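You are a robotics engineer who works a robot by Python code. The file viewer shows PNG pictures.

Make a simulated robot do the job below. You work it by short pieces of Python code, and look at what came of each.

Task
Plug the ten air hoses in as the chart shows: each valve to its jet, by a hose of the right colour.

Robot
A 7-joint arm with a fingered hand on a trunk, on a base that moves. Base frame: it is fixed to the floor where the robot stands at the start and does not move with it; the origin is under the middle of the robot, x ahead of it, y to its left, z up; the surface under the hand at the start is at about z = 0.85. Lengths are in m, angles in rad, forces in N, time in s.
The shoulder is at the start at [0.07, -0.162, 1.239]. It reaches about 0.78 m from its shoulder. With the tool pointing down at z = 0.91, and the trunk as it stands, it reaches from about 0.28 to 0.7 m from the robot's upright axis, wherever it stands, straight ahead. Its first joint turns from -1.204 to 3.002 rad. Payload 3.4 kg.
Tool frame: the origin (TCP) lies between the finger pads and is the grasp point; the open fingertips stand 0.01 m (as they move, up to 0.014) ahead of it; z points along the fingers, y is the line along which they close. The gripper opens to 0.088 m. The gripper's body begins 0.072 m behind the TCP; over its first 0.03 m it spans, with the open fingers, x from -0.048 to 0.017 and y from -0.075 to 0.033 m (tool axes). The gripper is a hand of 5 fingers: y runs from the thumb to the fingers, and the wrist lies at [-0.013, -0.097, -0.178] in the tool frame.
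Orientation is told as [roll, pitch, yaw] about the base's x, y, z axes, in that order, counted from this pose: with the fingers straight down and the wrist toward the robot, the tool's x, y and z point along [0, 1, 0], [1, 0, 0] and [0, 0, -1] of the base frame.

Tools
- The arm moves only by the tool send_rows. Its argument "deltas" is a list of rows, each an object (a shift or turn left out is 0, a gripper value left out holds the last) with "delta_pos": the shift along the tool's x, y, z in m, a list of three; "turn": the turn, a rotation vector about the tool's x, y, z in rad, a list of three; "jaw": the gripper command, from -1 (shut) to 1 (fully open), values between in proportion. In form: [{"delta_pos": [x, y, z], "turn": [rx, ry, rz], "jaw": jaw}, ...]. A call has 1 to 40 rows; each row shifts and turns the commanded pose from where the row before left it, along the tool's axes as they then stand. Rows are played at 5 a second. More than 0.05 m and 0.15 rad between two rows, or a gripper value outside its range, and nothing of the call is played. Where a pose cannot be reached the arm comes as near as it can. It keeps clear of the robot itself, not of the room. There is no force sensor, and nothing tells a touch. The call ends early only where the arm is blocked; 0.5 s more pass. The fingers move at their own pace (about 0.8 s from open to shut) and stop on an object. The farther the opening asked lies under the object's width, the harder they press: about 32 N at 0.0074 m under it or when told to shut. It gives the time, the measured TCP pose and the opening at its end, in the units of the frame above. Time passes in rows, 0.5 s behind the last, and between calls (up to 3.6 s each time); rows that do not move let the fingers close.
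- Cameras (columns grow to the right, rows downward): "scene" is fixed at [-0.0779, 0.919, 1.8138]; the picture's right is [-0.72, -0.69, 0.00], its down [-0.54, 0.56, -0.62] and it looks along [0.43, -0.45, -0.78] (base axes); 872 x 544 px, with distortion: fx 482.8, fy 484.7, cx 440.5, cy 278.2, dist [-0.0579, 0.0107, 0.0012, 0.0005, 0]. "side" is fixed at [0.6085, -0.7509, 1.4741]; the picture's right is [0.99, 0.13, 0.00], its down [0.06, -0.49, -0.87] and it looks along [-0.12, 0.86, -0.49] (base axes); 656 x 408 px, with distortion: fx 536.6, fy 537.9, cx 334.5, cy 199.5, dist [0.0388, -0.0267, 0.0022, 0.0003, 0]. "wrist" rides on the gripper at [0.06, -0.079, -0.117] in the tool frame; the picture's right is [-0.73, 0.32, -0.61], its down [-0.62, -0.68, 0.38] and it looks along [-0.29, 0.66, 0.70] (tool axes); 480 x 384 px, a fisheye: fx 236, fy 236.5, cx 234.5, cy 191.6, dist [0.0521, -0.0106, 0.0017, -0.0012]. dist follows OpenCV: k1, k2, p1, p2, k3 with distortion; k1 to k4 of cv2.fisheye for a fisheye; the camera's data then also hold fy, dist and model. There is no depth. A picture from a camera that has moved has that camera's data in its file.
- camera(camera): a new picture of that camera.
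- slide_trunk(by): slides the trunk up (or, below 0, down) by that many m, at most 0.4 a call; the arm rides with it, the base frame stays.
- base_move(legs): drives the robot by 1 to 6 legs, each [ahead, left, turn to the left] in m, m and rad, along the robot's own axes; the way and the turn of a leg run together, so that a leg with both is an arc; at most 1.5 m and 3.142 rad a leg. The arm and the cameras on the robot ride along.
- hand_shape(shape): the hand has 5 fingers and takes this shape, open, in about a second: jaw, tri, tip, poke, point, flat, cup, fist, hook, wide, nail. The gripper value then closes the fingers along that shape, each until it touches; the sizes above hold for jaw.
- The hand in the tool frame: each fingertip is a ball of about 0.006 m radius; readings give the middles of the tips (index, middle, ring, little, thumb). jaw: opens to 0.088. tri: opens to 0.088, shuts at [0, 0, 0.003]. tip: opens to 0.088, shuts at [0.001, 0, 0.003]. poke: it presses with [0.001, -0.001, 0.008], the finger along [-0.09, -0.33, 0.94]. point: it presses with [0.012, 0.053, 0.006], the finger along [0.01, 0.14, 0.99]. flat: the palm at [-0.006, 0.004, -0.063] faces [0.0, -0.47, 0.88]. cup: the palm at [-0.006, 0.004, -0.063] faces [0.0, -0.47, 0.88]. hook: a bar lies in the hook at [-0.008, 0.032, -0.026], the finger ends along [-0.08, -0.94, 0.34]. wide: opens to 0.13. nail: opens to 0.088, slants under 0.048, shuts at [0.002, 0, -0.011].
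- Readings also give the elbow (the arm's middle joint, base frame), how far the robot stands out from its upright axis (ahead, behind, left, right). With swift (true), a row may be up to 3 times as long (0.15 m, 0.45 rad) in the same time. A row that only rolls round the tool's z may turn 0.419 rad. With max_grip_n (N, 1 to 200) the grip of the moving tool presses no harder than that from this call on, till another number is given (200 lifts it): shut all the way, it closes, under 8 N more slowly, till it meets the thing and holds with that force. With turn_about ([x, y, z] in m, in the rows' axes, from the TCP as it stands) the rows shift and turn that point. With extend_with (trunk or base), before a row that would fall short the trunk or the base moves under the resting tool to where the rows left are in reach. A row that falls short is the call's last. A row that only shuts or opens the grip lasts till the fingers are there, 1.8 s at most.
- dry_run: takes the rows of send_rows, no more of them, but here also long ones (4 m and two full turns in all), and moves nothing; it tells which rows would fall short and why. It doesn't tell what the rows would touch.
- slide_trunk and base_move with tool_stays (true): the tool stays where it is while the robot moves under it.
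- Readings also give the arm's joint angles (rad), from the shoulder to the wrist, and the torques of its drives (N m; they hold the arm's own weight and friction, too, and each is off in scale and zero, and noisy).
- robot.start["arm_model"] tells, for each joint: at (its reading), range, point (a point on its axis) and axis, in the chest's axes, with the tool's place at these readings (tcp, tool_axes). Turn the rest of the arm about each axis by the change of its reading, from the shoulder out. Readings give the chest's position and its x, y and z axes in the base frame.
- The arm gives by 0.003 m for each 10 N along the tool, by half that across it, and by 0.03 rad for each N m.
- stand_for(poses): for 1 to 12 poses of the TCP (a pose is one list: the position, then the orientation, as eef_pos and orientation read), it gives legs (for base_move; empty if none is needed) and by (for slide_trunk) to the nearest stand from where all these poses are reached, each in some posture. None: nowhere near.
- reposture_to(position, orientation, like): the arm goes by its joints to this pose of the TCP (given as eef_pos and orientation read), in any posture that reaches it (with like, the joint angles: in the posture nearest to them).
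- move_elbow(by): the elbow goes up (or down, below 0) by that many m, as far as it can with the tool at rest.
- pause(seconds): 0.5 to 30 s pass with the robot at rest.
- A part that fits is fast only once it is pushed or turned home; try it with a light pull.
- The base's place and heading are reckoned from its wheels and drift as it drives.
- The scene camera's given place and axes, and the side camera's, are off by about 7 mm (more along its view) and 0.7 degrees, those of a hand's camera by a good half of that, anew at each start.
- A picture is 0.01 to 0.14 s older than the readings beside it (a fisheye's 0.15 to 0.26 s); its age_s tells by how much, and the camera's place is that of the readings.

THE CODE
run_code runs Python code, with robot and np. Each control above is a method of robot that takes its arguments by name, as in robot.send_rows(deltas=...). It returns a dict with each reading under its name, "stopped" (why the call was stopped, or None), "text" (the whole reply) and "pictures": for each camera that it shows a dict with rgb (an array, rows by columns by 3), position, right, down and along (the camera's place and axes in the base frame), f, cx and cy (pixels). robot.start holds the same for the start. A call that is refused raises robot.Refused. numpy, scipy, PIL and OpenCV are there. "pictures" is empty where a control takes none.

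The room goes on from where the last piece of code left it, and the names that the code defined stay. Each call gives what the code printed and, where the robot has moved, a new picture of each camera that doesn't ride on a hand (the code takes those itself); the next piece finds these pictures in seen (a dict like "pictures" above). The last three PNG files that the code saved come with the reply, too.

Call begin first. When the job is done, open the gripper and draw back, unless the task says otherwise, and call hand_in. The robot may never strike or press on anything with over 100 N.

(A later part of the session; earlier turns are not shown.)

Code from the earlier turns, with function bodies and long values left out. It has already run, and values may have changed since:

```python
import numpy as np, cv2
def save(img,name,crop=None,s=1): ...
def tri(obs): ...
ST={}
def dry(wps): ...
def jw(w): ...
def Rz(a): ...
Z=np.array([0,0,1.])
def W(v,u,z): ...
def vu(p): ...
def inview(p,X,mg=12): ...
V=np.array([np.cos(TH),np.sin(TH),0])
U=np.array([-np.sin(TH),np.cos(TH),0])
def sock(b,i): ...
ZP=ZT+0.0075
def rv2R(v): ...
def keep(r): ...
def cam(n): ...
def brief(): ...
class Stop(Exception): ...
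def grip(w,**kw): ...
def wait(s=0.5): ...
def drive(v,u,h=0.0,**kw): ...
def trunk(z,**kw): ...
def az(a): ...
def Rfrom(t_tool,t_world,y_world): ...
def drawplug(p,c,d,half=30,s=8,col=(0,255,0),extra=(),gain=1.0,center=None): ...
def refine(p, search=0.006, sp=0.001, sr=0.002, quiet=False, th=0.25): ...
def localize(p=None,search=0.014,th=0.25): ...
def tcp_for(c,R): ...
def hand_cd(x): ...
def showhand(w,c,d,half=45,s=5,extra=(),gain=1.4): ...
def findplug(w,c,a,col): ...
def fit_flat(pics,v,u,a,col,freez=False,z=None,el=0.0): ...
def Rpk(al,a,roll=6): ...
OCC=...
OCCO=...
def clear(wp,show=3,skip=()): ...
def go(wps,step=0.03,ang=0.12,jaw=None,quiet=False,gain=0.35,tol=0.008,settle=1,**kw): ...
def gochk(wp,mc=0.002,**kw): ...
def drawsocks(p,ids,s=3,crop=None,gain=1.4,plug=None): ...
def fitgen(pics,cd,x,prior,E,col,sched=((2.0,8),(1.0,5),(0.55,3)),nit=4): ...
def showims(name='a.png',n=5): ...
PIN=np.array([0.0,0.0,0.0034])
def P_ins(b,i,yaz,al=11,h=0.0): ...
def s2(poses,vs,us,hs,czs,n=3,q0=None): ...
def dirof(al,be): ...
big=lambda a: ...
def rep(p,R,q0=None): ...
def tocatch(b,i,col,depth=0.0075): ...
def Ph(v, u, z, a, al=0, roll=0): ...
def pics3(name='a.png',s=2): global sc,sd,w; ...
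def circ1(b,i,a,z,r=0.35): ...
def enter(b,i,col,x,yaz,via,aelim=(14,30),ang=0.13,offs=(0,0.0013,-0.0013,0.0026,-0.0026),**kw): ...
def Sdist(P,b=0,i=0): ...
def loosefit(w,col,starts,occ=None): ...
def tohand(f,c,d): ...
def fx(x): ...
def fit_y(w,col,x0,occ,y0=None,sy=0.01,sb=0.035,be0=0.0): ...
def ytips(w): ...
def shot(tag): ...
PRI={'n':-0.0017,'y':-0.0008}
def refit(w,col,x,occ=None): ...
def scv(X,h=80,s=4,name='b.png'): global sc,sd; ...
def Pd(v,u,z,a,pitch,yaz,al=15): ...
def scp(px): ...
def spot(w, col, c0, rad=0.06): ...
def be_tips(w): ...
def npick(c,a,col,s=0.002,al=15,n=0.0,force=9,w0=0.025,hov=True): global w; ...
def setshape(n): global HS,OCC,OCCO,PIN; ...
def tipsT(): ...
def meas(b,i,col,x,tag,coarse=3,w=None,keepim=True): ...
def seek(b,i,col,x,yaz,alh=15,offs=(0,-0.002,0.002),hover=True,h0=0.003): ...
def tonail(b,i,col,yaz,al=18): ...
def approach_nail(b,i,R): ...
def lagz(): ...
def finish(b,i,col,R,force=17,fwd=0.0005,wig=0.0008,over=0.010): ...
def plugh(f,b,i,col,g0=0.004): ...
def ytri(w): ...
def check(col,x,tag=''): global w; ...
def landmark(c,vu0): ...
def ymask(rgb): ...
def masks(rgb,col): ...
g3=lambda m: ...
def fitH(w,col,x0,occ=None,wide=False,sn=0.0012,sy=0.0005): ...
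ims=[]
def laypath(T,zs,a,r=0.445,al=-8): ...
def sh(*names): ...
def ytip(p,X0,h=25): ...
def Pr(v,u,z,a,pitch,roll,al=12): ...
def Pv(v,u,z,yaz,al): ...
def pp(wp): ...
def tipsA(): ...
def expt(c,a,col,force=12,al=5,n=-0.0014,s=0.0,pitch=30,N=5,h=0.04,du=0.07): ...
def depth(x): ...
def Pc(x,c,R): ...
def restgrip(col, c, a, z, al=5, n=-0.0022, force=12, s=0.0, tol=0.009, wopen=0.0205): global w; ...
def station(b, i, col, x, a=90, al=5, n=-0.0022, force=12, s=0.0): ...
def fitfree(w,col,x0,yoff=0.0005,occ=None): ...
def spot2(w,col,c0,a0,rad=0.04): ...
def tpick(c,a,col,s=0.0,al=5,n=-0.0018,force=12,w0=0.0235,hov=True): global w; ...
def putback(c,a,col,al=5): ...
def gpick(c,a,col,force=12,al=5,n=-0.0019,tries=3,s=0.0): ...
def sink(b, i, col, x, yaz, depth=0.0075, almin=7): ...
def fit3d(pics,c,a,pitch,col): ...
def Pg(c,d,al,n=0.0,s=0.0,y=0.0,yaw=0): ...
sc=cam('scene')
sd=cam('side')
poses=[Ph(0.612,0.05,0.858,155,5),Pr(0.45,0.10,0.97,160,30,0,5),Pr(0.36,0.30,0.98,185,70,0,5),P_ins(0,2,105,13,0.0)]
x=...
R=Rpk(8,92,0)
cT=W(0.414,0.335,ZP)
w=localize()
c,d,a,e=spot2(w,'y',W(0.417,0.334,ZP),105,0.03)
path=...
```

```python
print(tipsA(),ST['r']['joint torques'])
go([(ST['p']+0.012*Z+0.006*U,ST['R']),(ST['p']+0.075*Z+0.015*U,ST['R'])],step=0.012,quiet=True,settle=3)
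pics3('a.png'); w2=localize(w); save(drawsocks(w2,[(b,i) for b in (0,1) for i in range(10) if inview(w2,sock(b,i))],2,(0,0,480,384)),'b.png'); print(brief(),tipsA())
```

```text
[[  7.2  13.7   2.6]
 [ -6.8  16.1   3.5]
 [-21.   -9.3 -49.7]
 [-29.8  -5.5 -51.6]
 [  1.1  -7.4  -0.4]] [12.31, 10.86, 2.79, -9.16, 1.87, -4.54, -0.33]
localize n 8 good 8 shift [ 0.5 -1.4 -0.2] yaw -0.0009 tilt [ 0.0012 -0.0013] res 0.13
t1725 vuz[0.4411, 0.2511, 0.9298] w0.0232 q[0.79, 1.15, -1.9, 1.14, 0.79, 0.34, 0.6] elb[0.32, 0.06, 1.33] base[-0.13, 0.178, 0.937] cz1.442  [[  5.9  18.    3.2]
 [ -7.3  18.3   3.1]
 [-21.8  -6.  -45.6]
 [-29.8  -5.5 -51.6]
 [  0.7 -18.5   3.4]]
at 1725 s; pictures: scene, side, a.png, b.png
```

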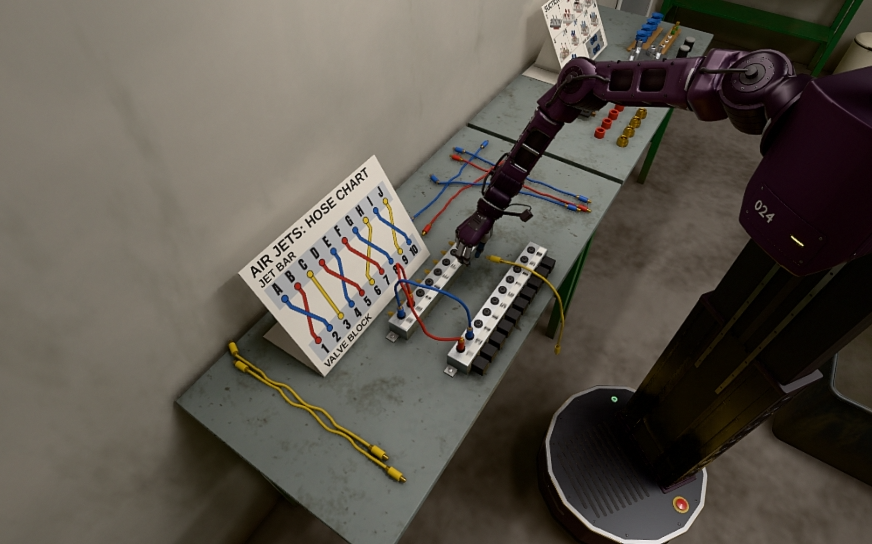

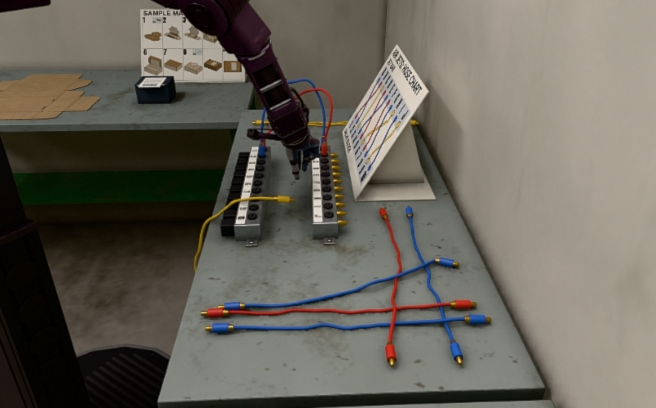

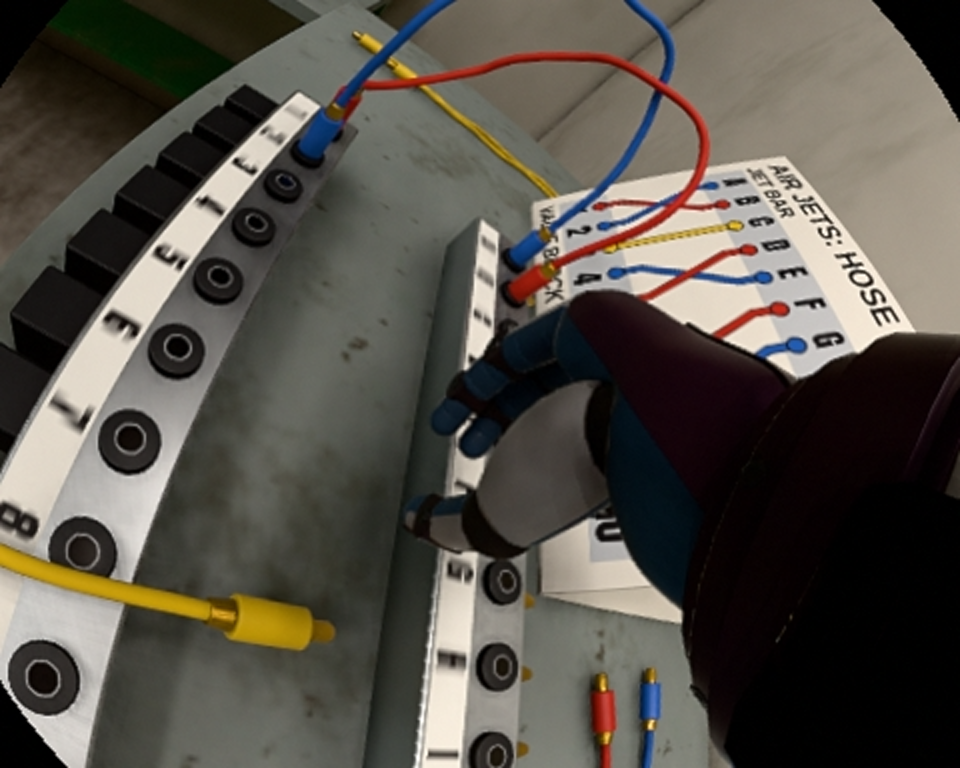

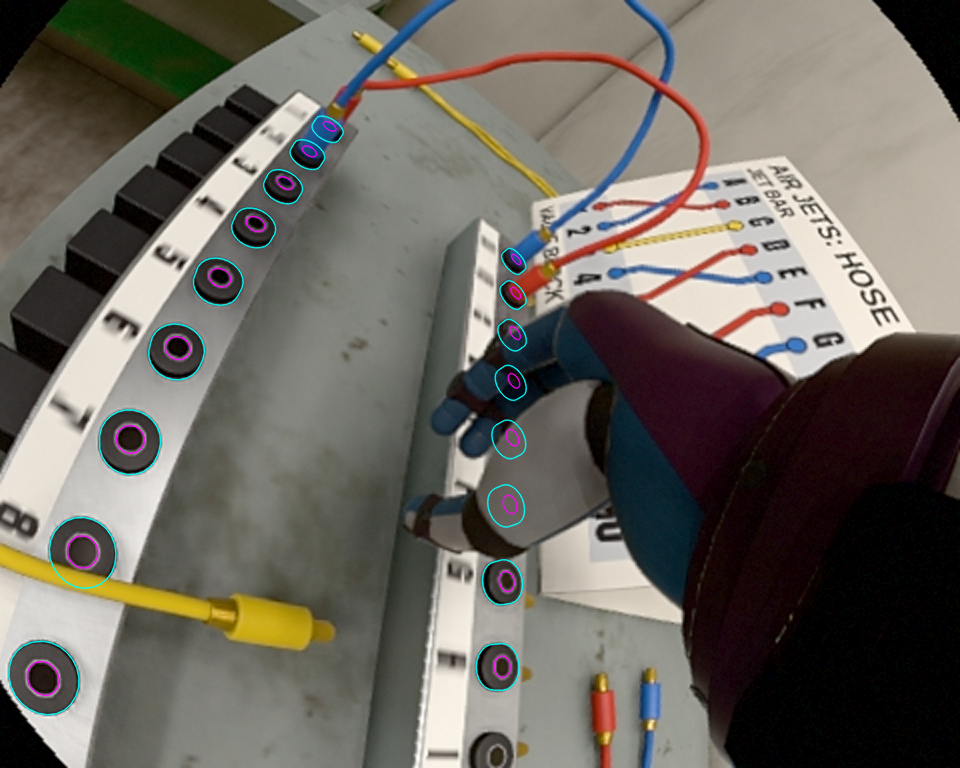

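```python
src='''
def tpick(c,a,col,s=0.0,al=5,n=-0.0018,force=12,w0=0.0235,hov=True):
    global w
    if hov:
        Rp=Rpk(al,a,0); gochk([(tcp_for(c-(s+0.014)*az(a)+0.028*Z,Rp),Rp,0.015)],step=0.03,quiet=True,settle=3,jaw=jw(0.027)); w=cam('wrist')
        c2,d2,a2,e=findplug(w,c,a,col); print('plug',vu(c2).round(4),round(a2,1),'res',round(e,3),'moved',(vu(c2-c)*1000).round(1)); ims.append(drawplug(w,c2,az(a2),40,4,gain=1.4))
        assert e<0.19 and np.linalg.norm(c2-c)<0.012 and abs(a2-a)<15,'plug not where expected'
        c,a=c2,a2
    Rp=Rpk(al,a,0); g=c-s*az(a)
    assert clear([(tcp_for(g+n*Z,Rp),Rp)]*2,0)>0.001,'no room'
    go([(tcp_for(g+0.016*Z,Rp),Rp),(tcp_for(g+0.008*Z,Rp),Rp)],step=0.01,jaw=jw(w0),quiet=True,settle=1)
    go([(tcp_for(g+(n+0.0003)*Z,Rp),Rp)],step=0.004,gain=0,quiet=True,settle=3); dz=0
    for k in range(4):
        w=cam('wrist'); c1,d1,a1,e1=findplug(w,c,a,col); xp=tohand(w,c1,d1); print('   down',fx(xp),'r%.2f'%e1)
        if e1>0.19 or np.linalg.norm(c1-c)>0.006 or abs(a1-a)>12: ims.append(showhand(w,*hand_cd(xp),40,4)); print('plug moved or hidden'); raise Stop()
        if k==3 or (-0.0006<xp[1]-n<0.00035 and abs(xp[2]-0.0003)<0.002 and abs(xp[0]-s)<0.0016 and abs(xp[4])<0.08): break
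        R2=Rpk(al,a1,0) if abs(xp[4])>0.05 else ST['R']; dd=(c1-s*d1+n*Z-0.0003*R2[:,1])-(w['tp']+w['tR']@PIN)
        dd[2]=max(dd[2],-0.0018-dz); dz+=dd[2]
        go([(ST['p']+ST['R']@PIN-R2@PIN+dd*[0.7,0.7,0.9],R2)],step=0.004,gain=0,quiet=True,settle=3); c,a=c1,a1
    keep(robot.send_rows(deltas=[{'jaw':-1},{'jaw':-1},{},{}],max_grip_n=5)); w=cam('wrist'); f=dict(w); f['occ']=OCC
    c2,d2,a2,e2=fit_flat([f],*vu(c1)[:2],a1,col); xq=tohand(w,c2,d2); print('   shut',fx(xq),'r%.2f'%e2,'tips y %.1f'%ytri(w),w['w'])
    yt=ytri(w)/1000+0.0005; ST['c']=(c2,a2)
    if e2>0.2 or abs(xq[2]-yt)>0.002: ims.append(showhand(w,*hand_cd(xq),40,4)); print('plug rose or moved on closing'); raise Stop()
    PRI['n'],PRI['y'],PRI['be']=xq[1],np.clip(xq[2],yt-0.0007,yt+0.0007),0.7*xq[4]
    go([(ST['p']+0.004*Z,ST['R']),(ST['p']+0.016*Z,ST['R'])],step=0.006,max_grip_n=force,quiet=True,settle=3,gain=0)
    x=check(col,xq,'lifted'); PRI['al']=x[3]; ST['x']=x
    if ST['he']>0.22: print('grip not clear'); raise Stop()
    return x
def gpick(c,a,col,force=12,al=5,n=-0.0019,tries=2,s=0.0):
    for k in range(tries):
        x=tpick(c,a,col,al=al,n=n,force=force,s=s,hov=k==0); D=depth(x); T=tipsA(); print('   depth',D,T[[0,1,4]].tolist())
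        if -0.0032<x[1]<-0.00135 and D.mean()>0.6 and D[1]>0.3 and T[1][0]>-10.5 and abs(x[0]-s)<0.0025 and 1<np.degrees(x[3])<13: return x
        c0,a0=ST['c']; c,d,a,e=putback(c0,a0,col,al)
        assert e<0.19 and np.linalg.norm(c-c0)<0.012 and abs((a-a0+180)%360-180)<20,'plug moved when put back'
    raise Stop()
'''
open('/workdir/runs/start0/lib52.py','w').write(src); exec(src)
import time; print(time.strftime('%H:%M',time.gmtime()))
X,e=tri([(sc,(496,260)),(sd,(284,199)),(w2,(134,311))]); print(vu(X).round(4),e)
c,d,a,pit=fit3d([w2,sd,sc],X,5,5,'y'); save(np.hstack([drawplug(w2,c,d,40,5),drawplug(sd,c,d,20,10),drawplug(sc,c,d,20,10)]),'b.png')
poses=[Pg(c,d,8),Pr(0.42,0.28,0.93,55,0,0,8),Pr(0.405,0.338,0.94,100,5,15,8),path[2],P_ins(0,2,105,13,0.0)]
r=s2(poses,[-0.2,-0.13,-0.05],[0.2,0.3,0.4,0.5],[0.0,0.3,0.6,0.9],[1.44],6,ST['q'])
```

```text
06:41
[0.4057 0.1925 0.8905] [array([-1.2, -0.8]), array([-1.5,  0.7]), array([ 0.3, -1.1])]
Traceback (most recent call last):
  File "code261", line 40, in <module>
    c,d,a,pit=fit3d([w2,sd,sc],X,5,5,'y'); save(np.hstack([drawplug(w2,c,d,40,5),drawplug(sd,c,d,20,10),drawplug(sc,c,d,20,10)]),'b.png')
              ~~~~~^^^^^^^^^^^^^^^^^^^^^^
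ValueError: operands could not be broadcast together with shapes (2050,) (410,) (2050,)
at 1725 s; pictures: none, as the robot has not moved
```

```python
src='''
def fit3d(pics,c,a,pitch,col):
    def cd(x): return W(*x[:3]),az(np.degrees(x[3]))*np.cos(x[4])-Z*np.sin(x[4])
    x0=np.r_[vu(c),np.radians([a,pitch])]; P=[]
    for p in pics: q=dict(p); q['occ']=OCCO if p['model']=='fisheye' else None; P.append(q)
    x,e=fitgen(P,cd,x0,lambda x:(x-x0)/[0.02,0.02,0.02,1,1],[5e-5,5e-5,5e-5,3e-3,3e-3],col,((3,14),(2.0,8),(1.0,5),(0.55,3)),nit=6); ST['e3']=e
    c,d=cd(x); print('fit3d',vu(c).round(4),np.degrees(x[3:]).round(1),'r%.2f'%e); return c,d,np.degrees(x[3]),np.degrees(x[4])
def Pg(c,d,al,n=0.0,s=0.0,y=0.0,yaw=0,roll=0):
    a=np.degrees(np.arctan2(d@U,d@V)); R=rv2R(-d*np.radians(roll))@Rz(np.radians(yaw))@Rfrom(dirof(np.radians(al),0),d,az(a-90)); return Pc(np.array([s,n,y,np.radians(al),0]),c,R)
'''
open('/workdir/runs/start0/lib51.py','w').write(src); exec(src)
c,d,a,pit=fit3d([w2,sd,sc],X,5,5,'y'); save(np.hstack([drawplug(w2,c,d,40,5),drawplug(sd,c,d,20,10),drawplug(sc,c,d,20,10)]),'b.png')
poses=[Pg(c,d,8),Pr(0.42,0.28,0.93,55,0,0,8),Pr(0.405,0.338,0.94,100,5,15,8),path[2],P_ins(0,2,105,13,0.0)]
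r=s2(poses,[-0.2,-0.13,-0.05],[0.2,0.3,0.4,0.5],[0.0,0.3,0.6,0.9],[1.44],6,ST['q'])
```

```text
fit3d [0.4052 0.1915 0.8921] [ 6.8 13.5] r0.12
   0.24 [-0.2   0.4   0.9   1.44] [0.3, 0.7, 0.5, 0.4, -0.3, -1.2, 1.7] [-0.2, 0.2, 0.7, 0.9, -0.9, 1.0, -0.6] elb [0.01, 0.27, 1.15]
   0.17 [-0.13  0.5   0.3   1.44] [0.5, 0.4, -0.0, 0.6, -0.3, -1.2, 1.6] [-0.1, 0.3, 0.1, 0.9, -0.8, 1.0, -0.6] elb [0.02, 0.27, 1.15]
   0.13 [-0.13  0.5   0.6   1.44] [0.1, 0.5, 0.4, 0.9, -0.3, -1.3, 1.6] [-0.3, 0.3, 0.4, 0.9, -0.7, 1.1, -0.6] elb [0.03, 0.28, 1.16]
   0.08 [-0.2   0.3   0.9   1.44] [0.4, 0.5, 0.4, 0.5, -0.3, -1.3, 1.8] [-0.1, 0.1, 0.8, 1.0, -1.2, 0.9, -0.5] elb [0.0, 0.23, 1.13]
   0.03 [-0.05  0.5   0.6   1.44] [-0.1, 0.3, 0.6, 1.3, -0.3, -1.4, 1.5] [-0.5, 0.2, 0.4, 1.1, -0.7, 1.1, -0.7] elb [0.04, 0.27, 1.17]
   0.02 [-0.05  0.5   0.    1.44] [0.4, 0.2, -0.1, 1.0, -0.5, -1.4, 1.6] [-0.1, 0.3, -0.2, 1.1, -0.9, 0.9, -0.6] elb [0.01, 0.25, 1.14]
at 1725 s; pictures: b.png
```

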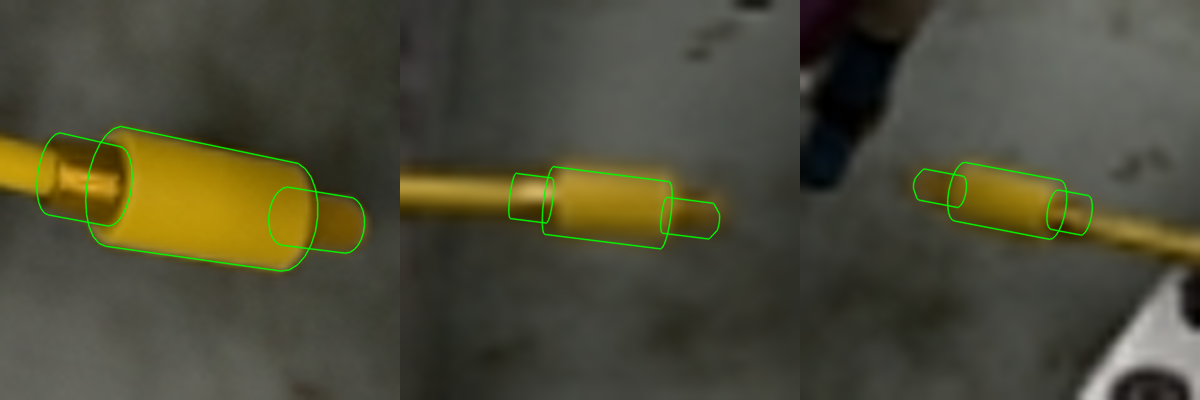

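```python
for roll in (0,-25):
    poses=[Pg(c,d,8,roll=roll),Ph(0.40,0.18,1.02,45,8),Ph(0.38,0.14,1.18,80,12),Ph(0.39,0.03,1.32,105,20),Ph(0.405,0.20,1.2,103,15),Ph(0.413,0.34,0.86,100,5)]
    print(roll); clear([poses[0]]*2)
    r=s2(poses,[-0.22,-0.15],[0.15,0.25,0.35,0.45],[0.3,0.6,0.9,1.2],[1.44],4,ST['q'])
```

```text
0
clear [('vsock', 38, 'lpip', '0/1'), ('valve', 39, 'rpip', '0/1'), ('table', 49, 'thip', '0/1')]
   -0.15 [-0.15  0.35  0.3   1.44] [0.8, 0.1, -0.1, 0.2, -0.5, -1.2, 1.9] [0.1, 0.3, 0.0, 1.7, -0.2, -1.4, 1.1] elb [0.06, 0.15, 1.15]
   -0.45 [-0.22  0.25  0.9   1.44] [0.5, 0.5, 0.3, 0.4, -0.3, -1.4, 1.9] [0.5, 0.5, 0.3, 0.4, -0.3, -1.4, 1.9] elb [0.17, 0.23, 1.22]
   -0.51 [-0.15  0.35  0.6   1.44] [0.4, 0.3, 0.2, 0.8, -0.4, -1.4, 1.8] [0.4, 0.3, 0.2, 0.8, -0.4, -1.4, 1.8] elb [0.16, 0.25, 1.18]
   -0.56 [-0.15  0.35  0.9   1.44] [0.1, 0.4, 0.6, 1.0, -0.4, -1.4, 1.7] [0.1, 0.4, 0.6, 1.0, -0.4, -1.4, 1.7] elb [0.15, 0.26, 1.17]
-25
clear [('valve', 29, 'rpip', '0/1'), ('vsock', 29, 'lpip', '0/1'), ('table', 35, 'idip', '0/1')]
   0.26 [-0.15  0.45  0.6   1.44] [0.3, 0.9, -0.6, 0.6, 1.0, -1.1, 1.7] [0.3, 0.9, -1.1, 1.1, -0.0, -0.3, 1.7] elb [0.19, 0.21, 1.25]
   0.04 [-0.15  0.25  0.9   1.44] [0.0, 0.8, -0.1, 1.0, 0.7, -1.4, 2.1] [0.3, 0.8, -1.0, 1.1, 0.0, -0.6, 1.8] elb [0.23, 0.13, 1.23]
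   0.03 [-0.15  0.35  0.3   1.44] [0.7, 0.4, -0.7, 0.5, 0.6, -1.2, 1.8] [0.5, 0.4, -1.0, 0.8, 0.2, -0.5, 1.0] elb [0.15, 0.17, 1.2]
   -0.18 [-0.22  0.25  0.9   1.44] [0.7, 0.7, -0.5, 0.1, 0.9, -1.1, 1.7] [0.7, 0.7, -0.5, 0.1, 0.9, -1.1, 1.7] elb [0.2, 0.22, 1.26]
at 1725 s; pictures: none, as the robot has not moved
```

```python
ims.clear(); grip(0.026)
go([Ph(0.42,0.17,1.06,150,5)],step=0.035,quiet=True,settle=0)
drive(-0.15,0.45,0.6)
G=Pg(c,d,8,-0.002,roll=-25); zt=G[1][:,2]
rep(G[0]-0.12*zt,G[1],q0=np.array([0.3,1.0,-0.6,0.9,1.0,-1.1,1.7])); wait(0.5)
w=localize(); 
lift=[Pg(W(0.405,0.19,0.95),d,8,roll=-20),Ph(0.40,0.18,1.04,45,8),Ph(0.385,0.14,1.18,80,12),Ph(0.39,0.08,1.30,100,18),Ph(0.39,0.0,1.33,105,20)]
print(dry([G]+lift)[:300]); pics3('a.png')
```

```text
drive t1730 vuz[0.365, 0.2544, 1.0631] w0.0249 q[0.73, 1.69, -1.64, 1.74, -0.22, 0.09, 1.75] elb[0.16, 0.1, 1.45] base[-0.151, 0.456, 0.585] cz1.442 
like [ 0.63  1.29 -1.3   0.93  1.55 -1.05  1.75] 0.36
repost t1733 vuz[0.4208, 0.1432, 1.0017] w0.0249 q[0.62, 1.32, -1.3, 1.0, 1.52, -1.05, 1.81] elb[0.21, 0.16, 1.36] base[-0.151, 0.456, 0.585] cz1.442 
localize n 9 good 9 shift [-0.3 -0.9  0.1] yaw 0.0009 tilt [0.0002 0.    ] res 0.1
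every row is in reach
fingertips at the last pose, as now bent (base frame): [[0.393, 0.083, 1.333], [0.399, 0.071, 1.329], [0.389, 0.033, 1.37], [0.393, 0.024, 1.371], [0.361, 0.061, 1.331]]
at 1734 s; pictures: scene, side, a.png
```

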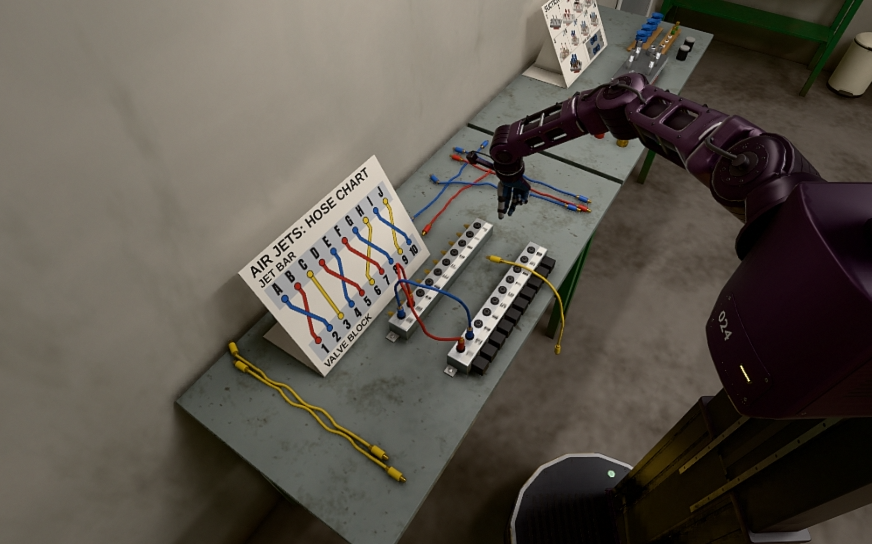

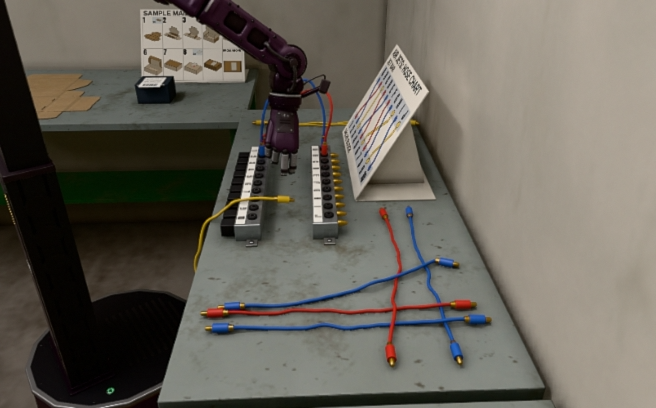

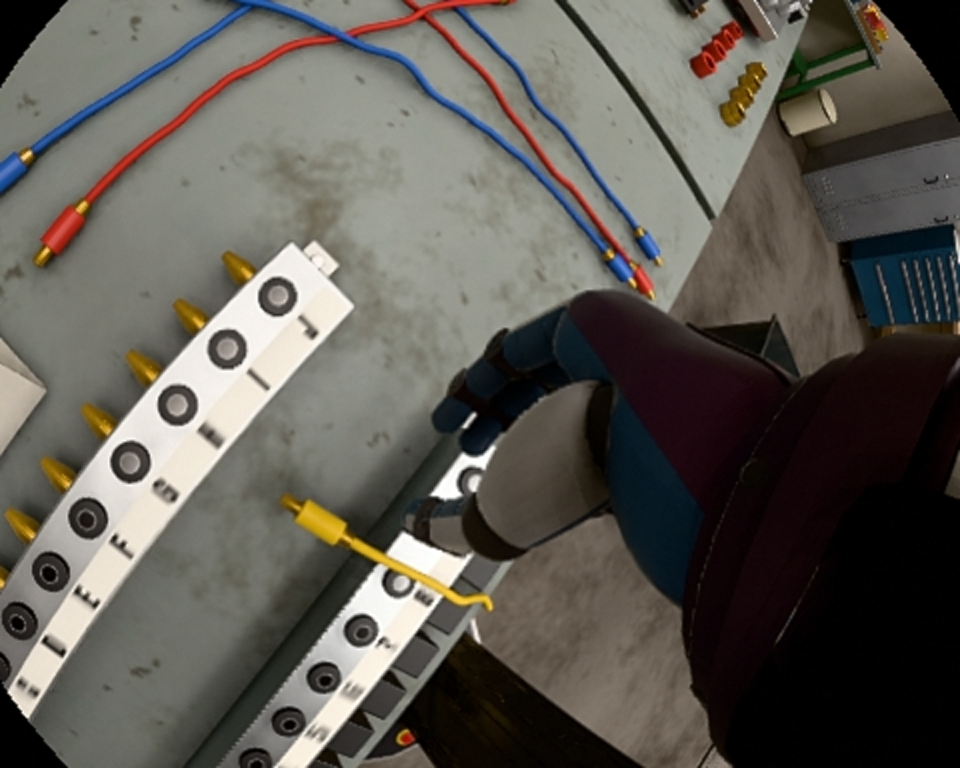

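```python
ims.clear()
PI=[refine(w2,quiet=True),refine(w,quiet=True)]
go([(G[0]-0.035*zt-0.012*d,G[1])],step=0.02,quiet=True,settle=4); PI.append(refine(cam('wrist')))
c,d,a,pit=fit3d(PI,c,a,pit,'y'); assert ST['e3']<0.2
G=Pg(c,d,7,-0.0023,roll=-25); zt=G[1][:,2]
go([(G[0]-0.014*zt,G[1])],step=0.012,quiet=True,settle=1,jaw=jw(0.024)); go([G],step=0.005,quiet=True,settle=3)
for k in range(3):
    w=refine(cam('wrist')); xp=tohand(w,c,d); print(fx(xp)); ims.append(showhand(w,*hand_cd(xp),40,4))
    if abs(xp[1]+0.0023)<0.0005 and abs(xp[0])<0.0015 and abs(xp[2])<0.0012: break
    dd=G[0]-w['tp']; assert np.linalg.norm(dd)<0.005
    go([(ST['p']+0.85*dd,ST['R'])],step=0.004,quiet=True,gain=0,settle=3)
x1=fitfree(w,'y',xp,yoff=xp[2]-ytri(w)/1000,occ=OCCO); print('seen',fx(x1),ST['he'])
keep(robot.send_rows(deltas=[{'jaw':-1},{'jaw':-1},{},{}],max_grip_n=5)); x=xp
for k,F in enumerate((5,11)):
    if k: keep(robot.send_rows(deltas=[{'jaw':-1},{}],max_grip_n=F))
    w=cam('wrist'); x=fitfree(w,'y',x); print(F,fx(x),'r%.2f'%ST['he'],w['w'],depth(x),tipsA()[[0,1,4]].tolist()); ims.append(showhand(w,*hand_cd(x),40,4))
    if ST['he']>0.2 or x[1]<-0.0036: break
showims('b.png')
```

```text
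refine n 7 good 7 shift [ 1.3  2.2 -0. ] rot [ 0.8  0.1 -1. ] res 0.07
fit3d [0.4055 0.1916 0.8893] [ 6.4 10.2] r0.11
refine n 7 good 7 shift [ 1.1  1.  -0.2] rot [ 0.3 -0.1 -1.1] res 0.07
[-2.2 -3.2  1.2] [6.8 0. ]
refine n 7 good 7 shift [ 0.3  0.3 -1. ] rot [ 0.1 -0.7 -1.7] res 0.05
[ 0.1 -2.7 -0.7] [ 6.8 -0. ]
seen [-0.1 -2.6 -0.6] [9.3 1.6] 0.08336810929983964
5 [ 0.3 -3.9  0.8] [7.2 1.2] r0.08 0.0097 [2.4 6.4 4.1] [[8.4, 12.4, 3.1], [-7.4, 10.8, 5.2], [-0.3, -11.1, 3.7]]
at 1741 s; pictures: scene, side, b.png
```

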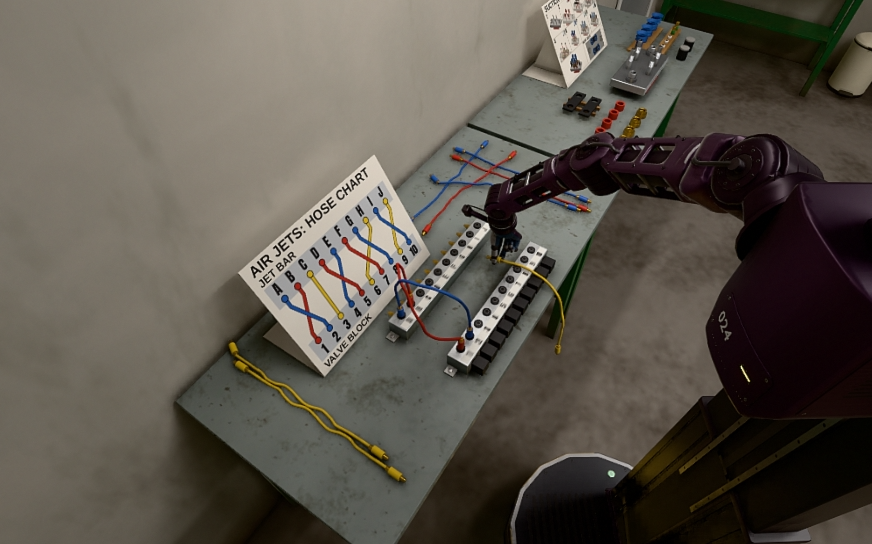

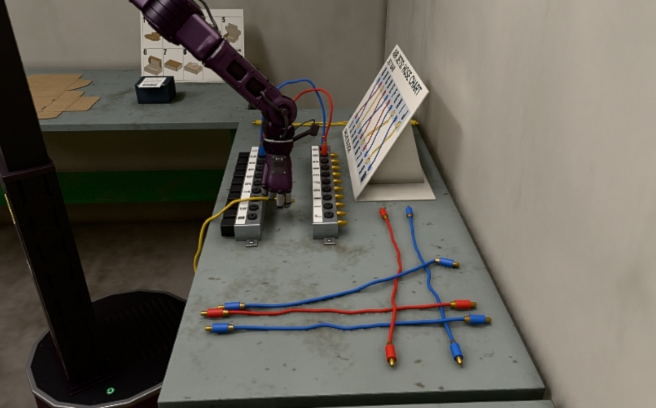

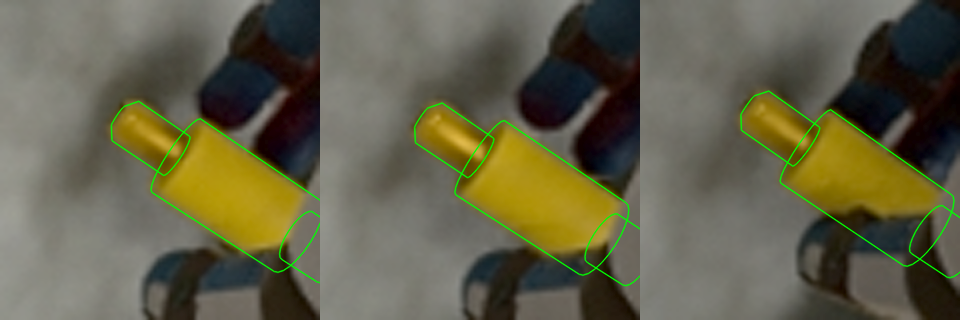

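```python
ims.clear()
keep(robot.send_rows(deltas=[{'jaw':jw(v_)} for v_ in (0.014,0.018,0.021)]+[{}]))
go([(ST['p']-0.0012*ST['R'][:,2],ST['R'])],quiet=True,gain=0,settle=3)
w=refine(cam('wrist')); xp=tohand(w,c,d); print(fx(xp)); ims.append(showhand(w,*hand_cd(xp),40,4))
keep(robot.send_rows(deltas=[{'jaw':-1},{'jaw':-1},{},{}],max_grip_n=5)); x=xp; good=True
for k,F in enumerate((5,11)):
    if k: keep(robot.send_rows(deltas=[{'jaw':-1},{}],max_grip_n=F))
    w=cam('wrist'); x=fitfree(w,'y',x); print(F,fx(x),'r%.2f'%ST['he'],w['w'],depth(x),tipsA()[[0,1,4]].tolist()); ims.append(showhand(w,*hand_cd(x),40,4))
    if ST['he']>0.2 or not -0.0033<x[1]<-0.0012: good=False; break
if good:
    PRI['n'],PRI['y'],PRI['be']=x[1],x[2],x[4]
    go(lift[:2],step=0.025,ang=0.13,quiet=True,settle=0); w=cam('wrist'); x=fitfree(w,'y',x); print(fx(x),'r%.2f'%ST['he']); ims.append(showhand(w,*hand_cd(x),40,4))
    if ST['he']<0.22 and x[1]<-0.0005 and x[1]>-0.005:
        go(lift[2:4],step=0.025,ang=0.13,quiet=True,settle=0); go(lift[4:],step=0.012,quiet=True,settle=2)
        w=cam('wrist'); x=fitfree(w,'y',x); print(fx(x),'r%.2f'%ST['he']); ims.append(showhand(w,*hand_cd(x),40,4))
save(w['rgb'],'a.png',None,2); showims('b.png'); print(brief())
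```

```text
refine n 7 good 7 shift [ 0.8  0.6 -0.7] rot [-0.1 -0.8 -2.5] res 0.06
[ 0.6 -1.3 -0.6] [ 6.9 -0. ]
5 [ 0.3 -2.4  0.4] [6.3 1.4] r0.09 0.0085 [1.  3.4 2. ] [[7.4, 11.7, 3.0], [-6.8, 11.5, 3.8], [-0.5, -12.0, 3.1]]
11 [ 0.  -3.4  0.3] [7.9 1.6] r0.09 0.0085 [1.9 4.9 2.8] [[7.4, 10.6, 3.1], [-7.9, 10.7, 4.0], [-1.1, -11.2, 2.9]]
t1746 vuz[0.404, 0.189, 0.8916] w0.0085 q[0.52, 1.0, -1.29, 0.7, 1.48, -0.86, 1.82] elb[0.22, 0.21, 1.28] base[-0.151, 0.454, 0.586] cz1.442
at 1746 s; pictures: scene, side, a.png, b.png
```

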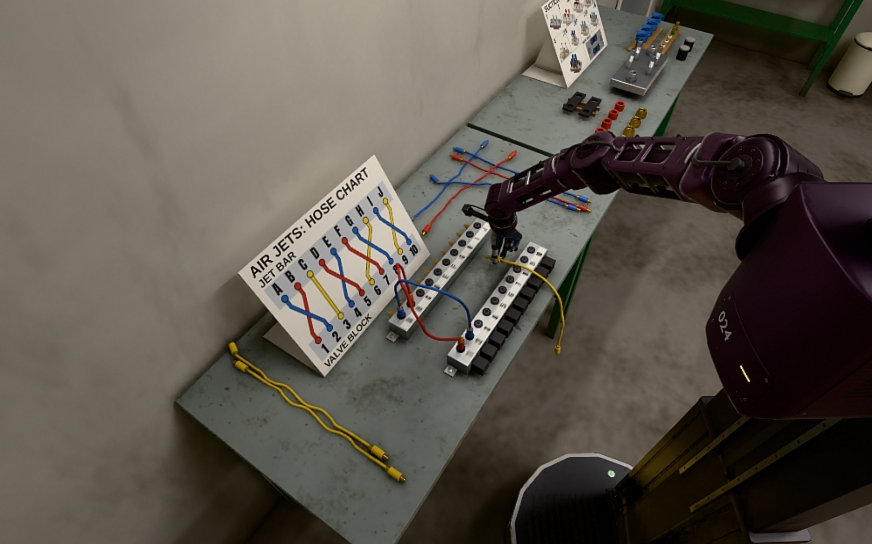

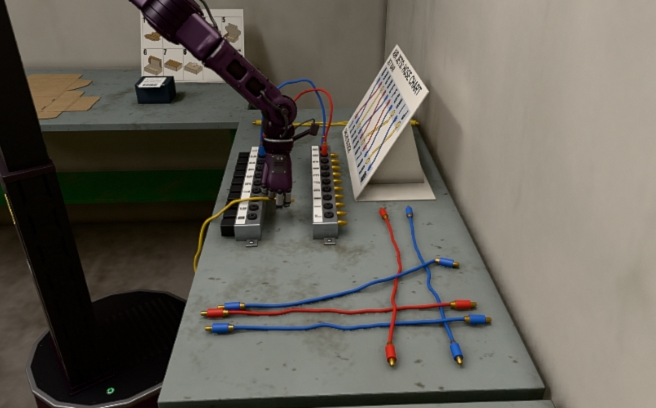

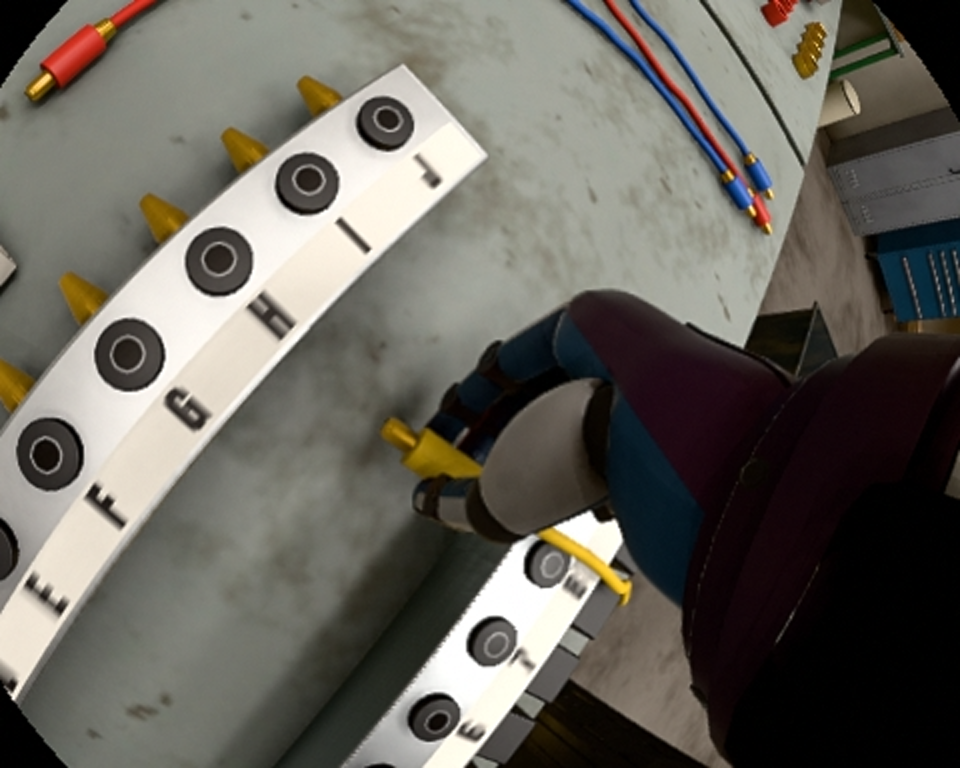

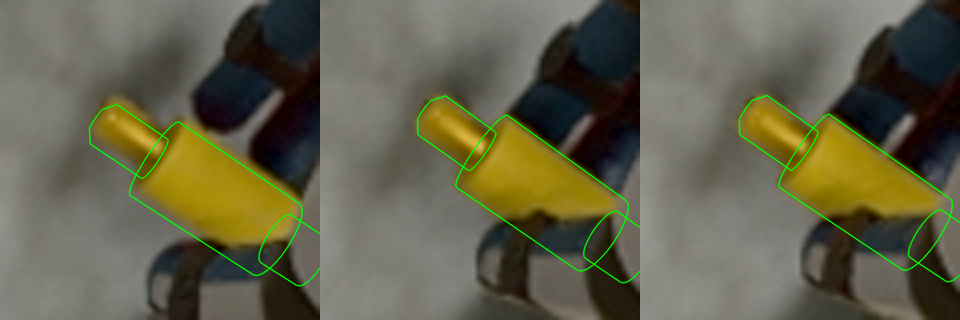

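```python
ims.clear()
for k in range(4):
    go([(ST['p']+(0.002 if k%2==0 else -0.002)*V,ST['R'])],quiet=True,gain=0,settle=3)
    w=cam('wrist'); x=fitfree(w,'y',x); print(ST['r']['time_s'],fx(x),'r%.2f'%ST['he'],w['w'],depth(x),tipsA()[[0,1,4]].tolist()); ims.append(showhand(w,*hand_cd(x),40,4))
    if ST['he']>0.2 or x[1]<-0.0052: break
showims('b.png')
```

```text
1747.0 [-0.1 -3.2  0.4] [7.9 1. ] r0.09 0.0087 [1.7 4.7 2.5] [[7.4, 10.6, 3.1], [-7.9, 10.7, 4.0], [-1.1, -11.0, 2.7]]
1748.2 [-0.2 -3.3  0.4] [7.6 1. ] r0.09 0.0087 [1.8 4.7 2.5] [[7.4, 10.6, 3.1], [-7.9, 10.7, 4.0], [-1.1, -11.0, 2.7]]
1749.1 [-0.5 -2.7  0.6] [9.9 1.1] r0.09 0.0088 [1.  4.6 2. ] [[7.4, 10.6, 3.1], [-7.4, 11.5, 4.2], [-1.1, -11.0, 2.7]]
1750.3 [-0.4 -2.7  0.6] [9.9 1.1] r0.09 0.0088 [1.  4.6 2. ] [[7.4, 10.6, 3.1], [-7.4, 11.5, 4.2], [-1.1, -11.0, 2.7]]
at 1750 s; pictures: scene, side, b.png
```

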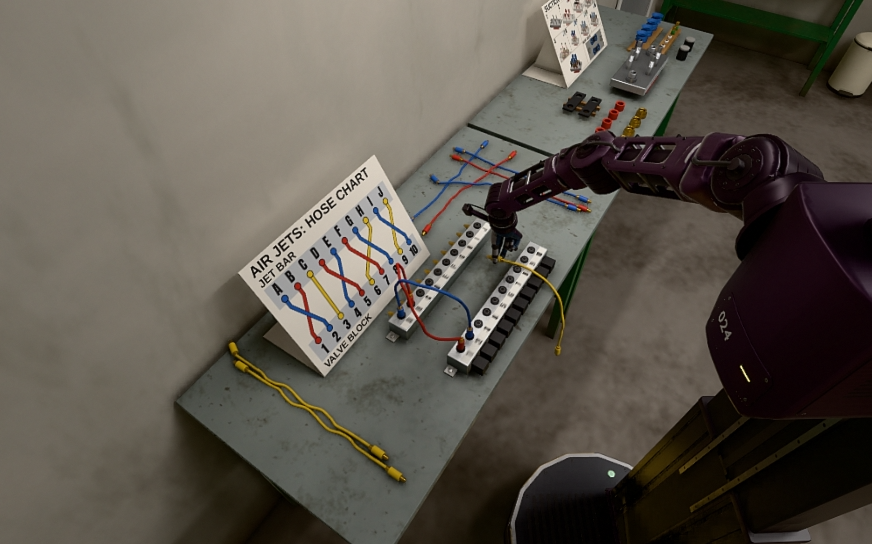

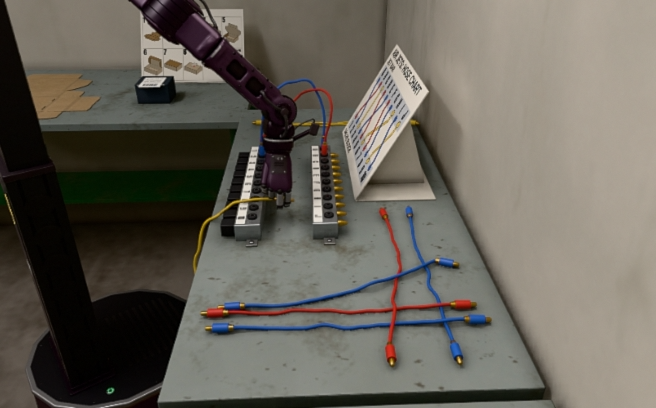

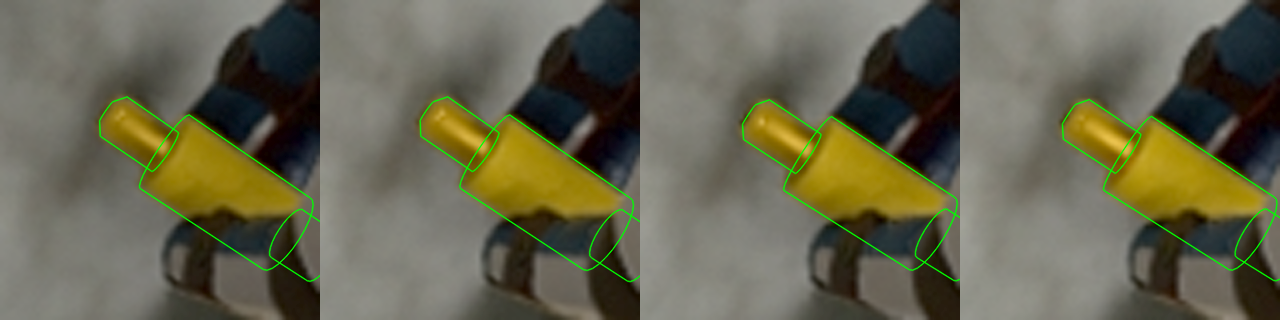

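```python
ims.clear(); PRI['n'],PRI['y'],PRI['be']=x[1],x[2],x[4]
go(lift[:2],step=0.025,ang=0.13,quiet=True,settle=0); w=cam('wrist'); x=fitfree(w,'y',x); print(fx(x),'r%.2f'%ST['he']); ims.append(showhand(w,*hand_cd(x),40,4))
if ST['he']<0.22 and -0.005<x[1]<-0.001:
    go(lift[2:4],step=0.025,ang=0.13,quiet=True,settle=0); go(lift[4:],step=0.012,quiet=True,settle=2)
    w=cam('wrist'); x=fitfree(w,'y',x); print(fx(x),'r%.2f'%ST['he']); ims.append(showhand(w,*hand_cd(x),40,4))
lay=[Ph(0.385,0.0,1.285,105,20),Ph(0.39,0.10,1.26,103,18),Ph(0.39,0.21,1.20,103,15),Ph(0.385,0.29,1.11,103,10),Pr(0.375,0.32,1.03,104,5,40,8)]+path[2:]
print(dry(lay+[P_ins(0,2,105,8,0)])[:300])
save(w['rgb'],'a.png',None,2); showims('b.png'); print(brief())
```

```text
[-0.4 -2.6  0.6] [2.1 0.9] r0.13
[ -0.4 -10.6   0.5] [-15.7  -0.8] r0.28
every row is in reach
fingertips at the last pose, as now bent (base frame): [[0.263, 0.444, 0.902], [0.265, 0.443, 0.917], [0.219, 0.413, 0.938], [0.216, 0.411, 0.948], [0.267, 0.436, 0.909]]
t1760 vuz[0.3911, -0.001, 1.3345] w0.0072 q[0.34, 1.99, -1.39, 0.73, 0.23, 1.31, 2.04] elb[0.14, 0.1, 1.54] base[-0.151, 0.454, 0.586] cz1.441
at 1761 s; pictures: scene, side, a.png, b.png
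```

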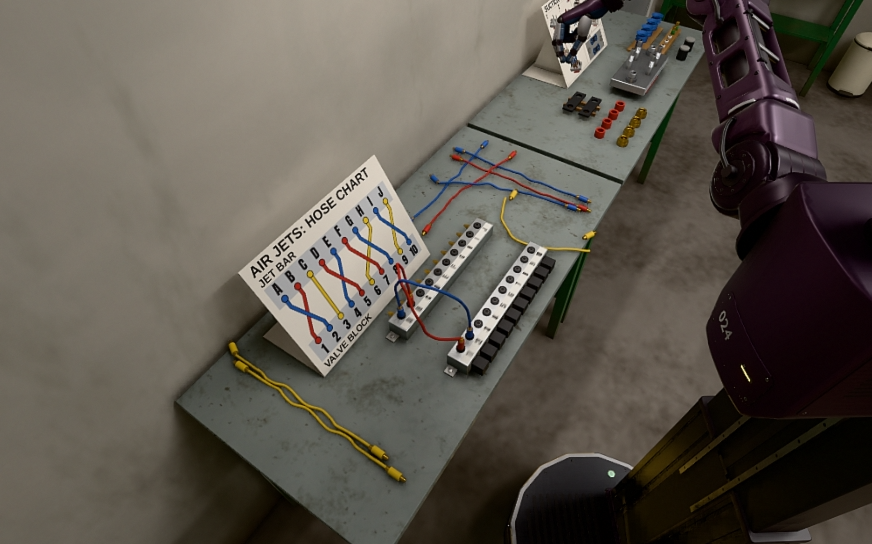

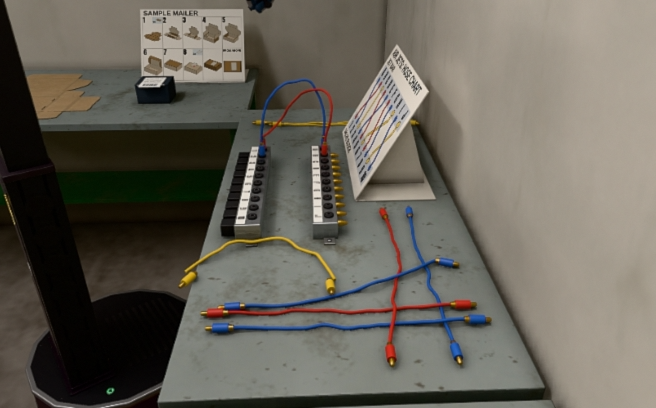

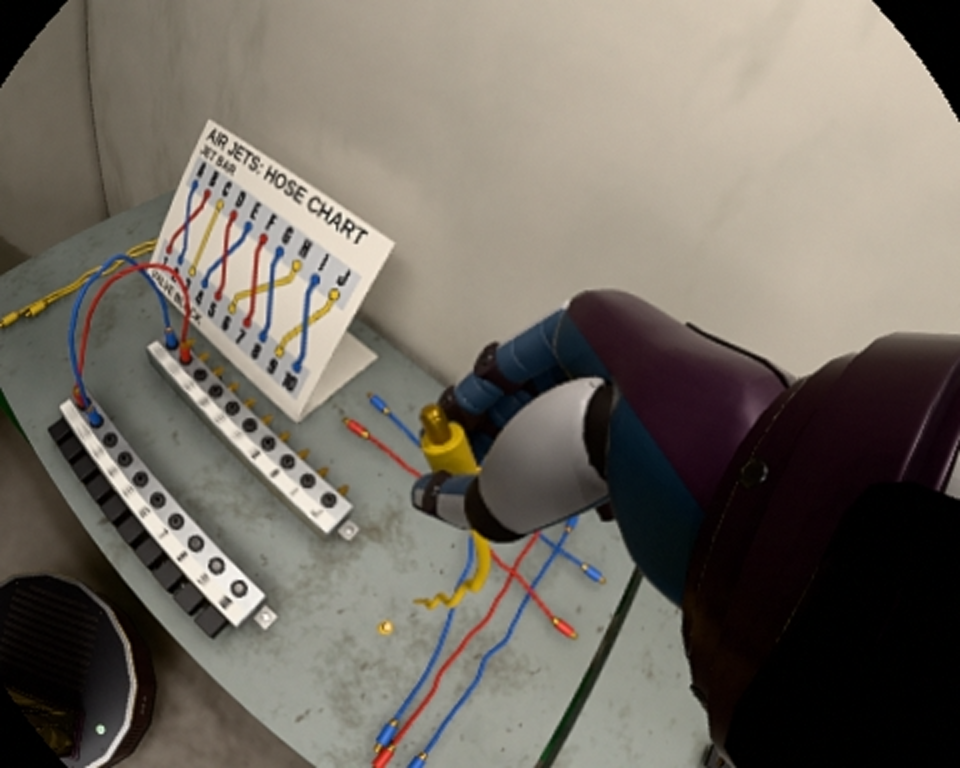

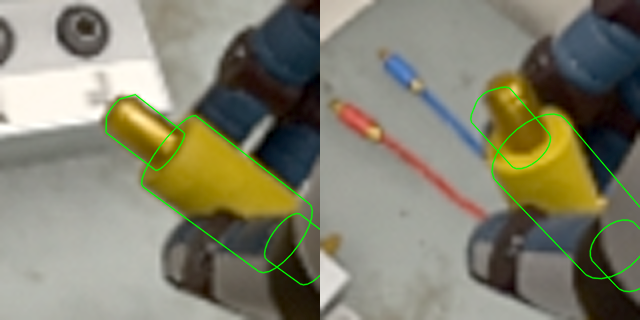

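```python
wait(1.5); pics3('a.png')
```

```text
at 1767 s; pictures: scene, side, a.png
```

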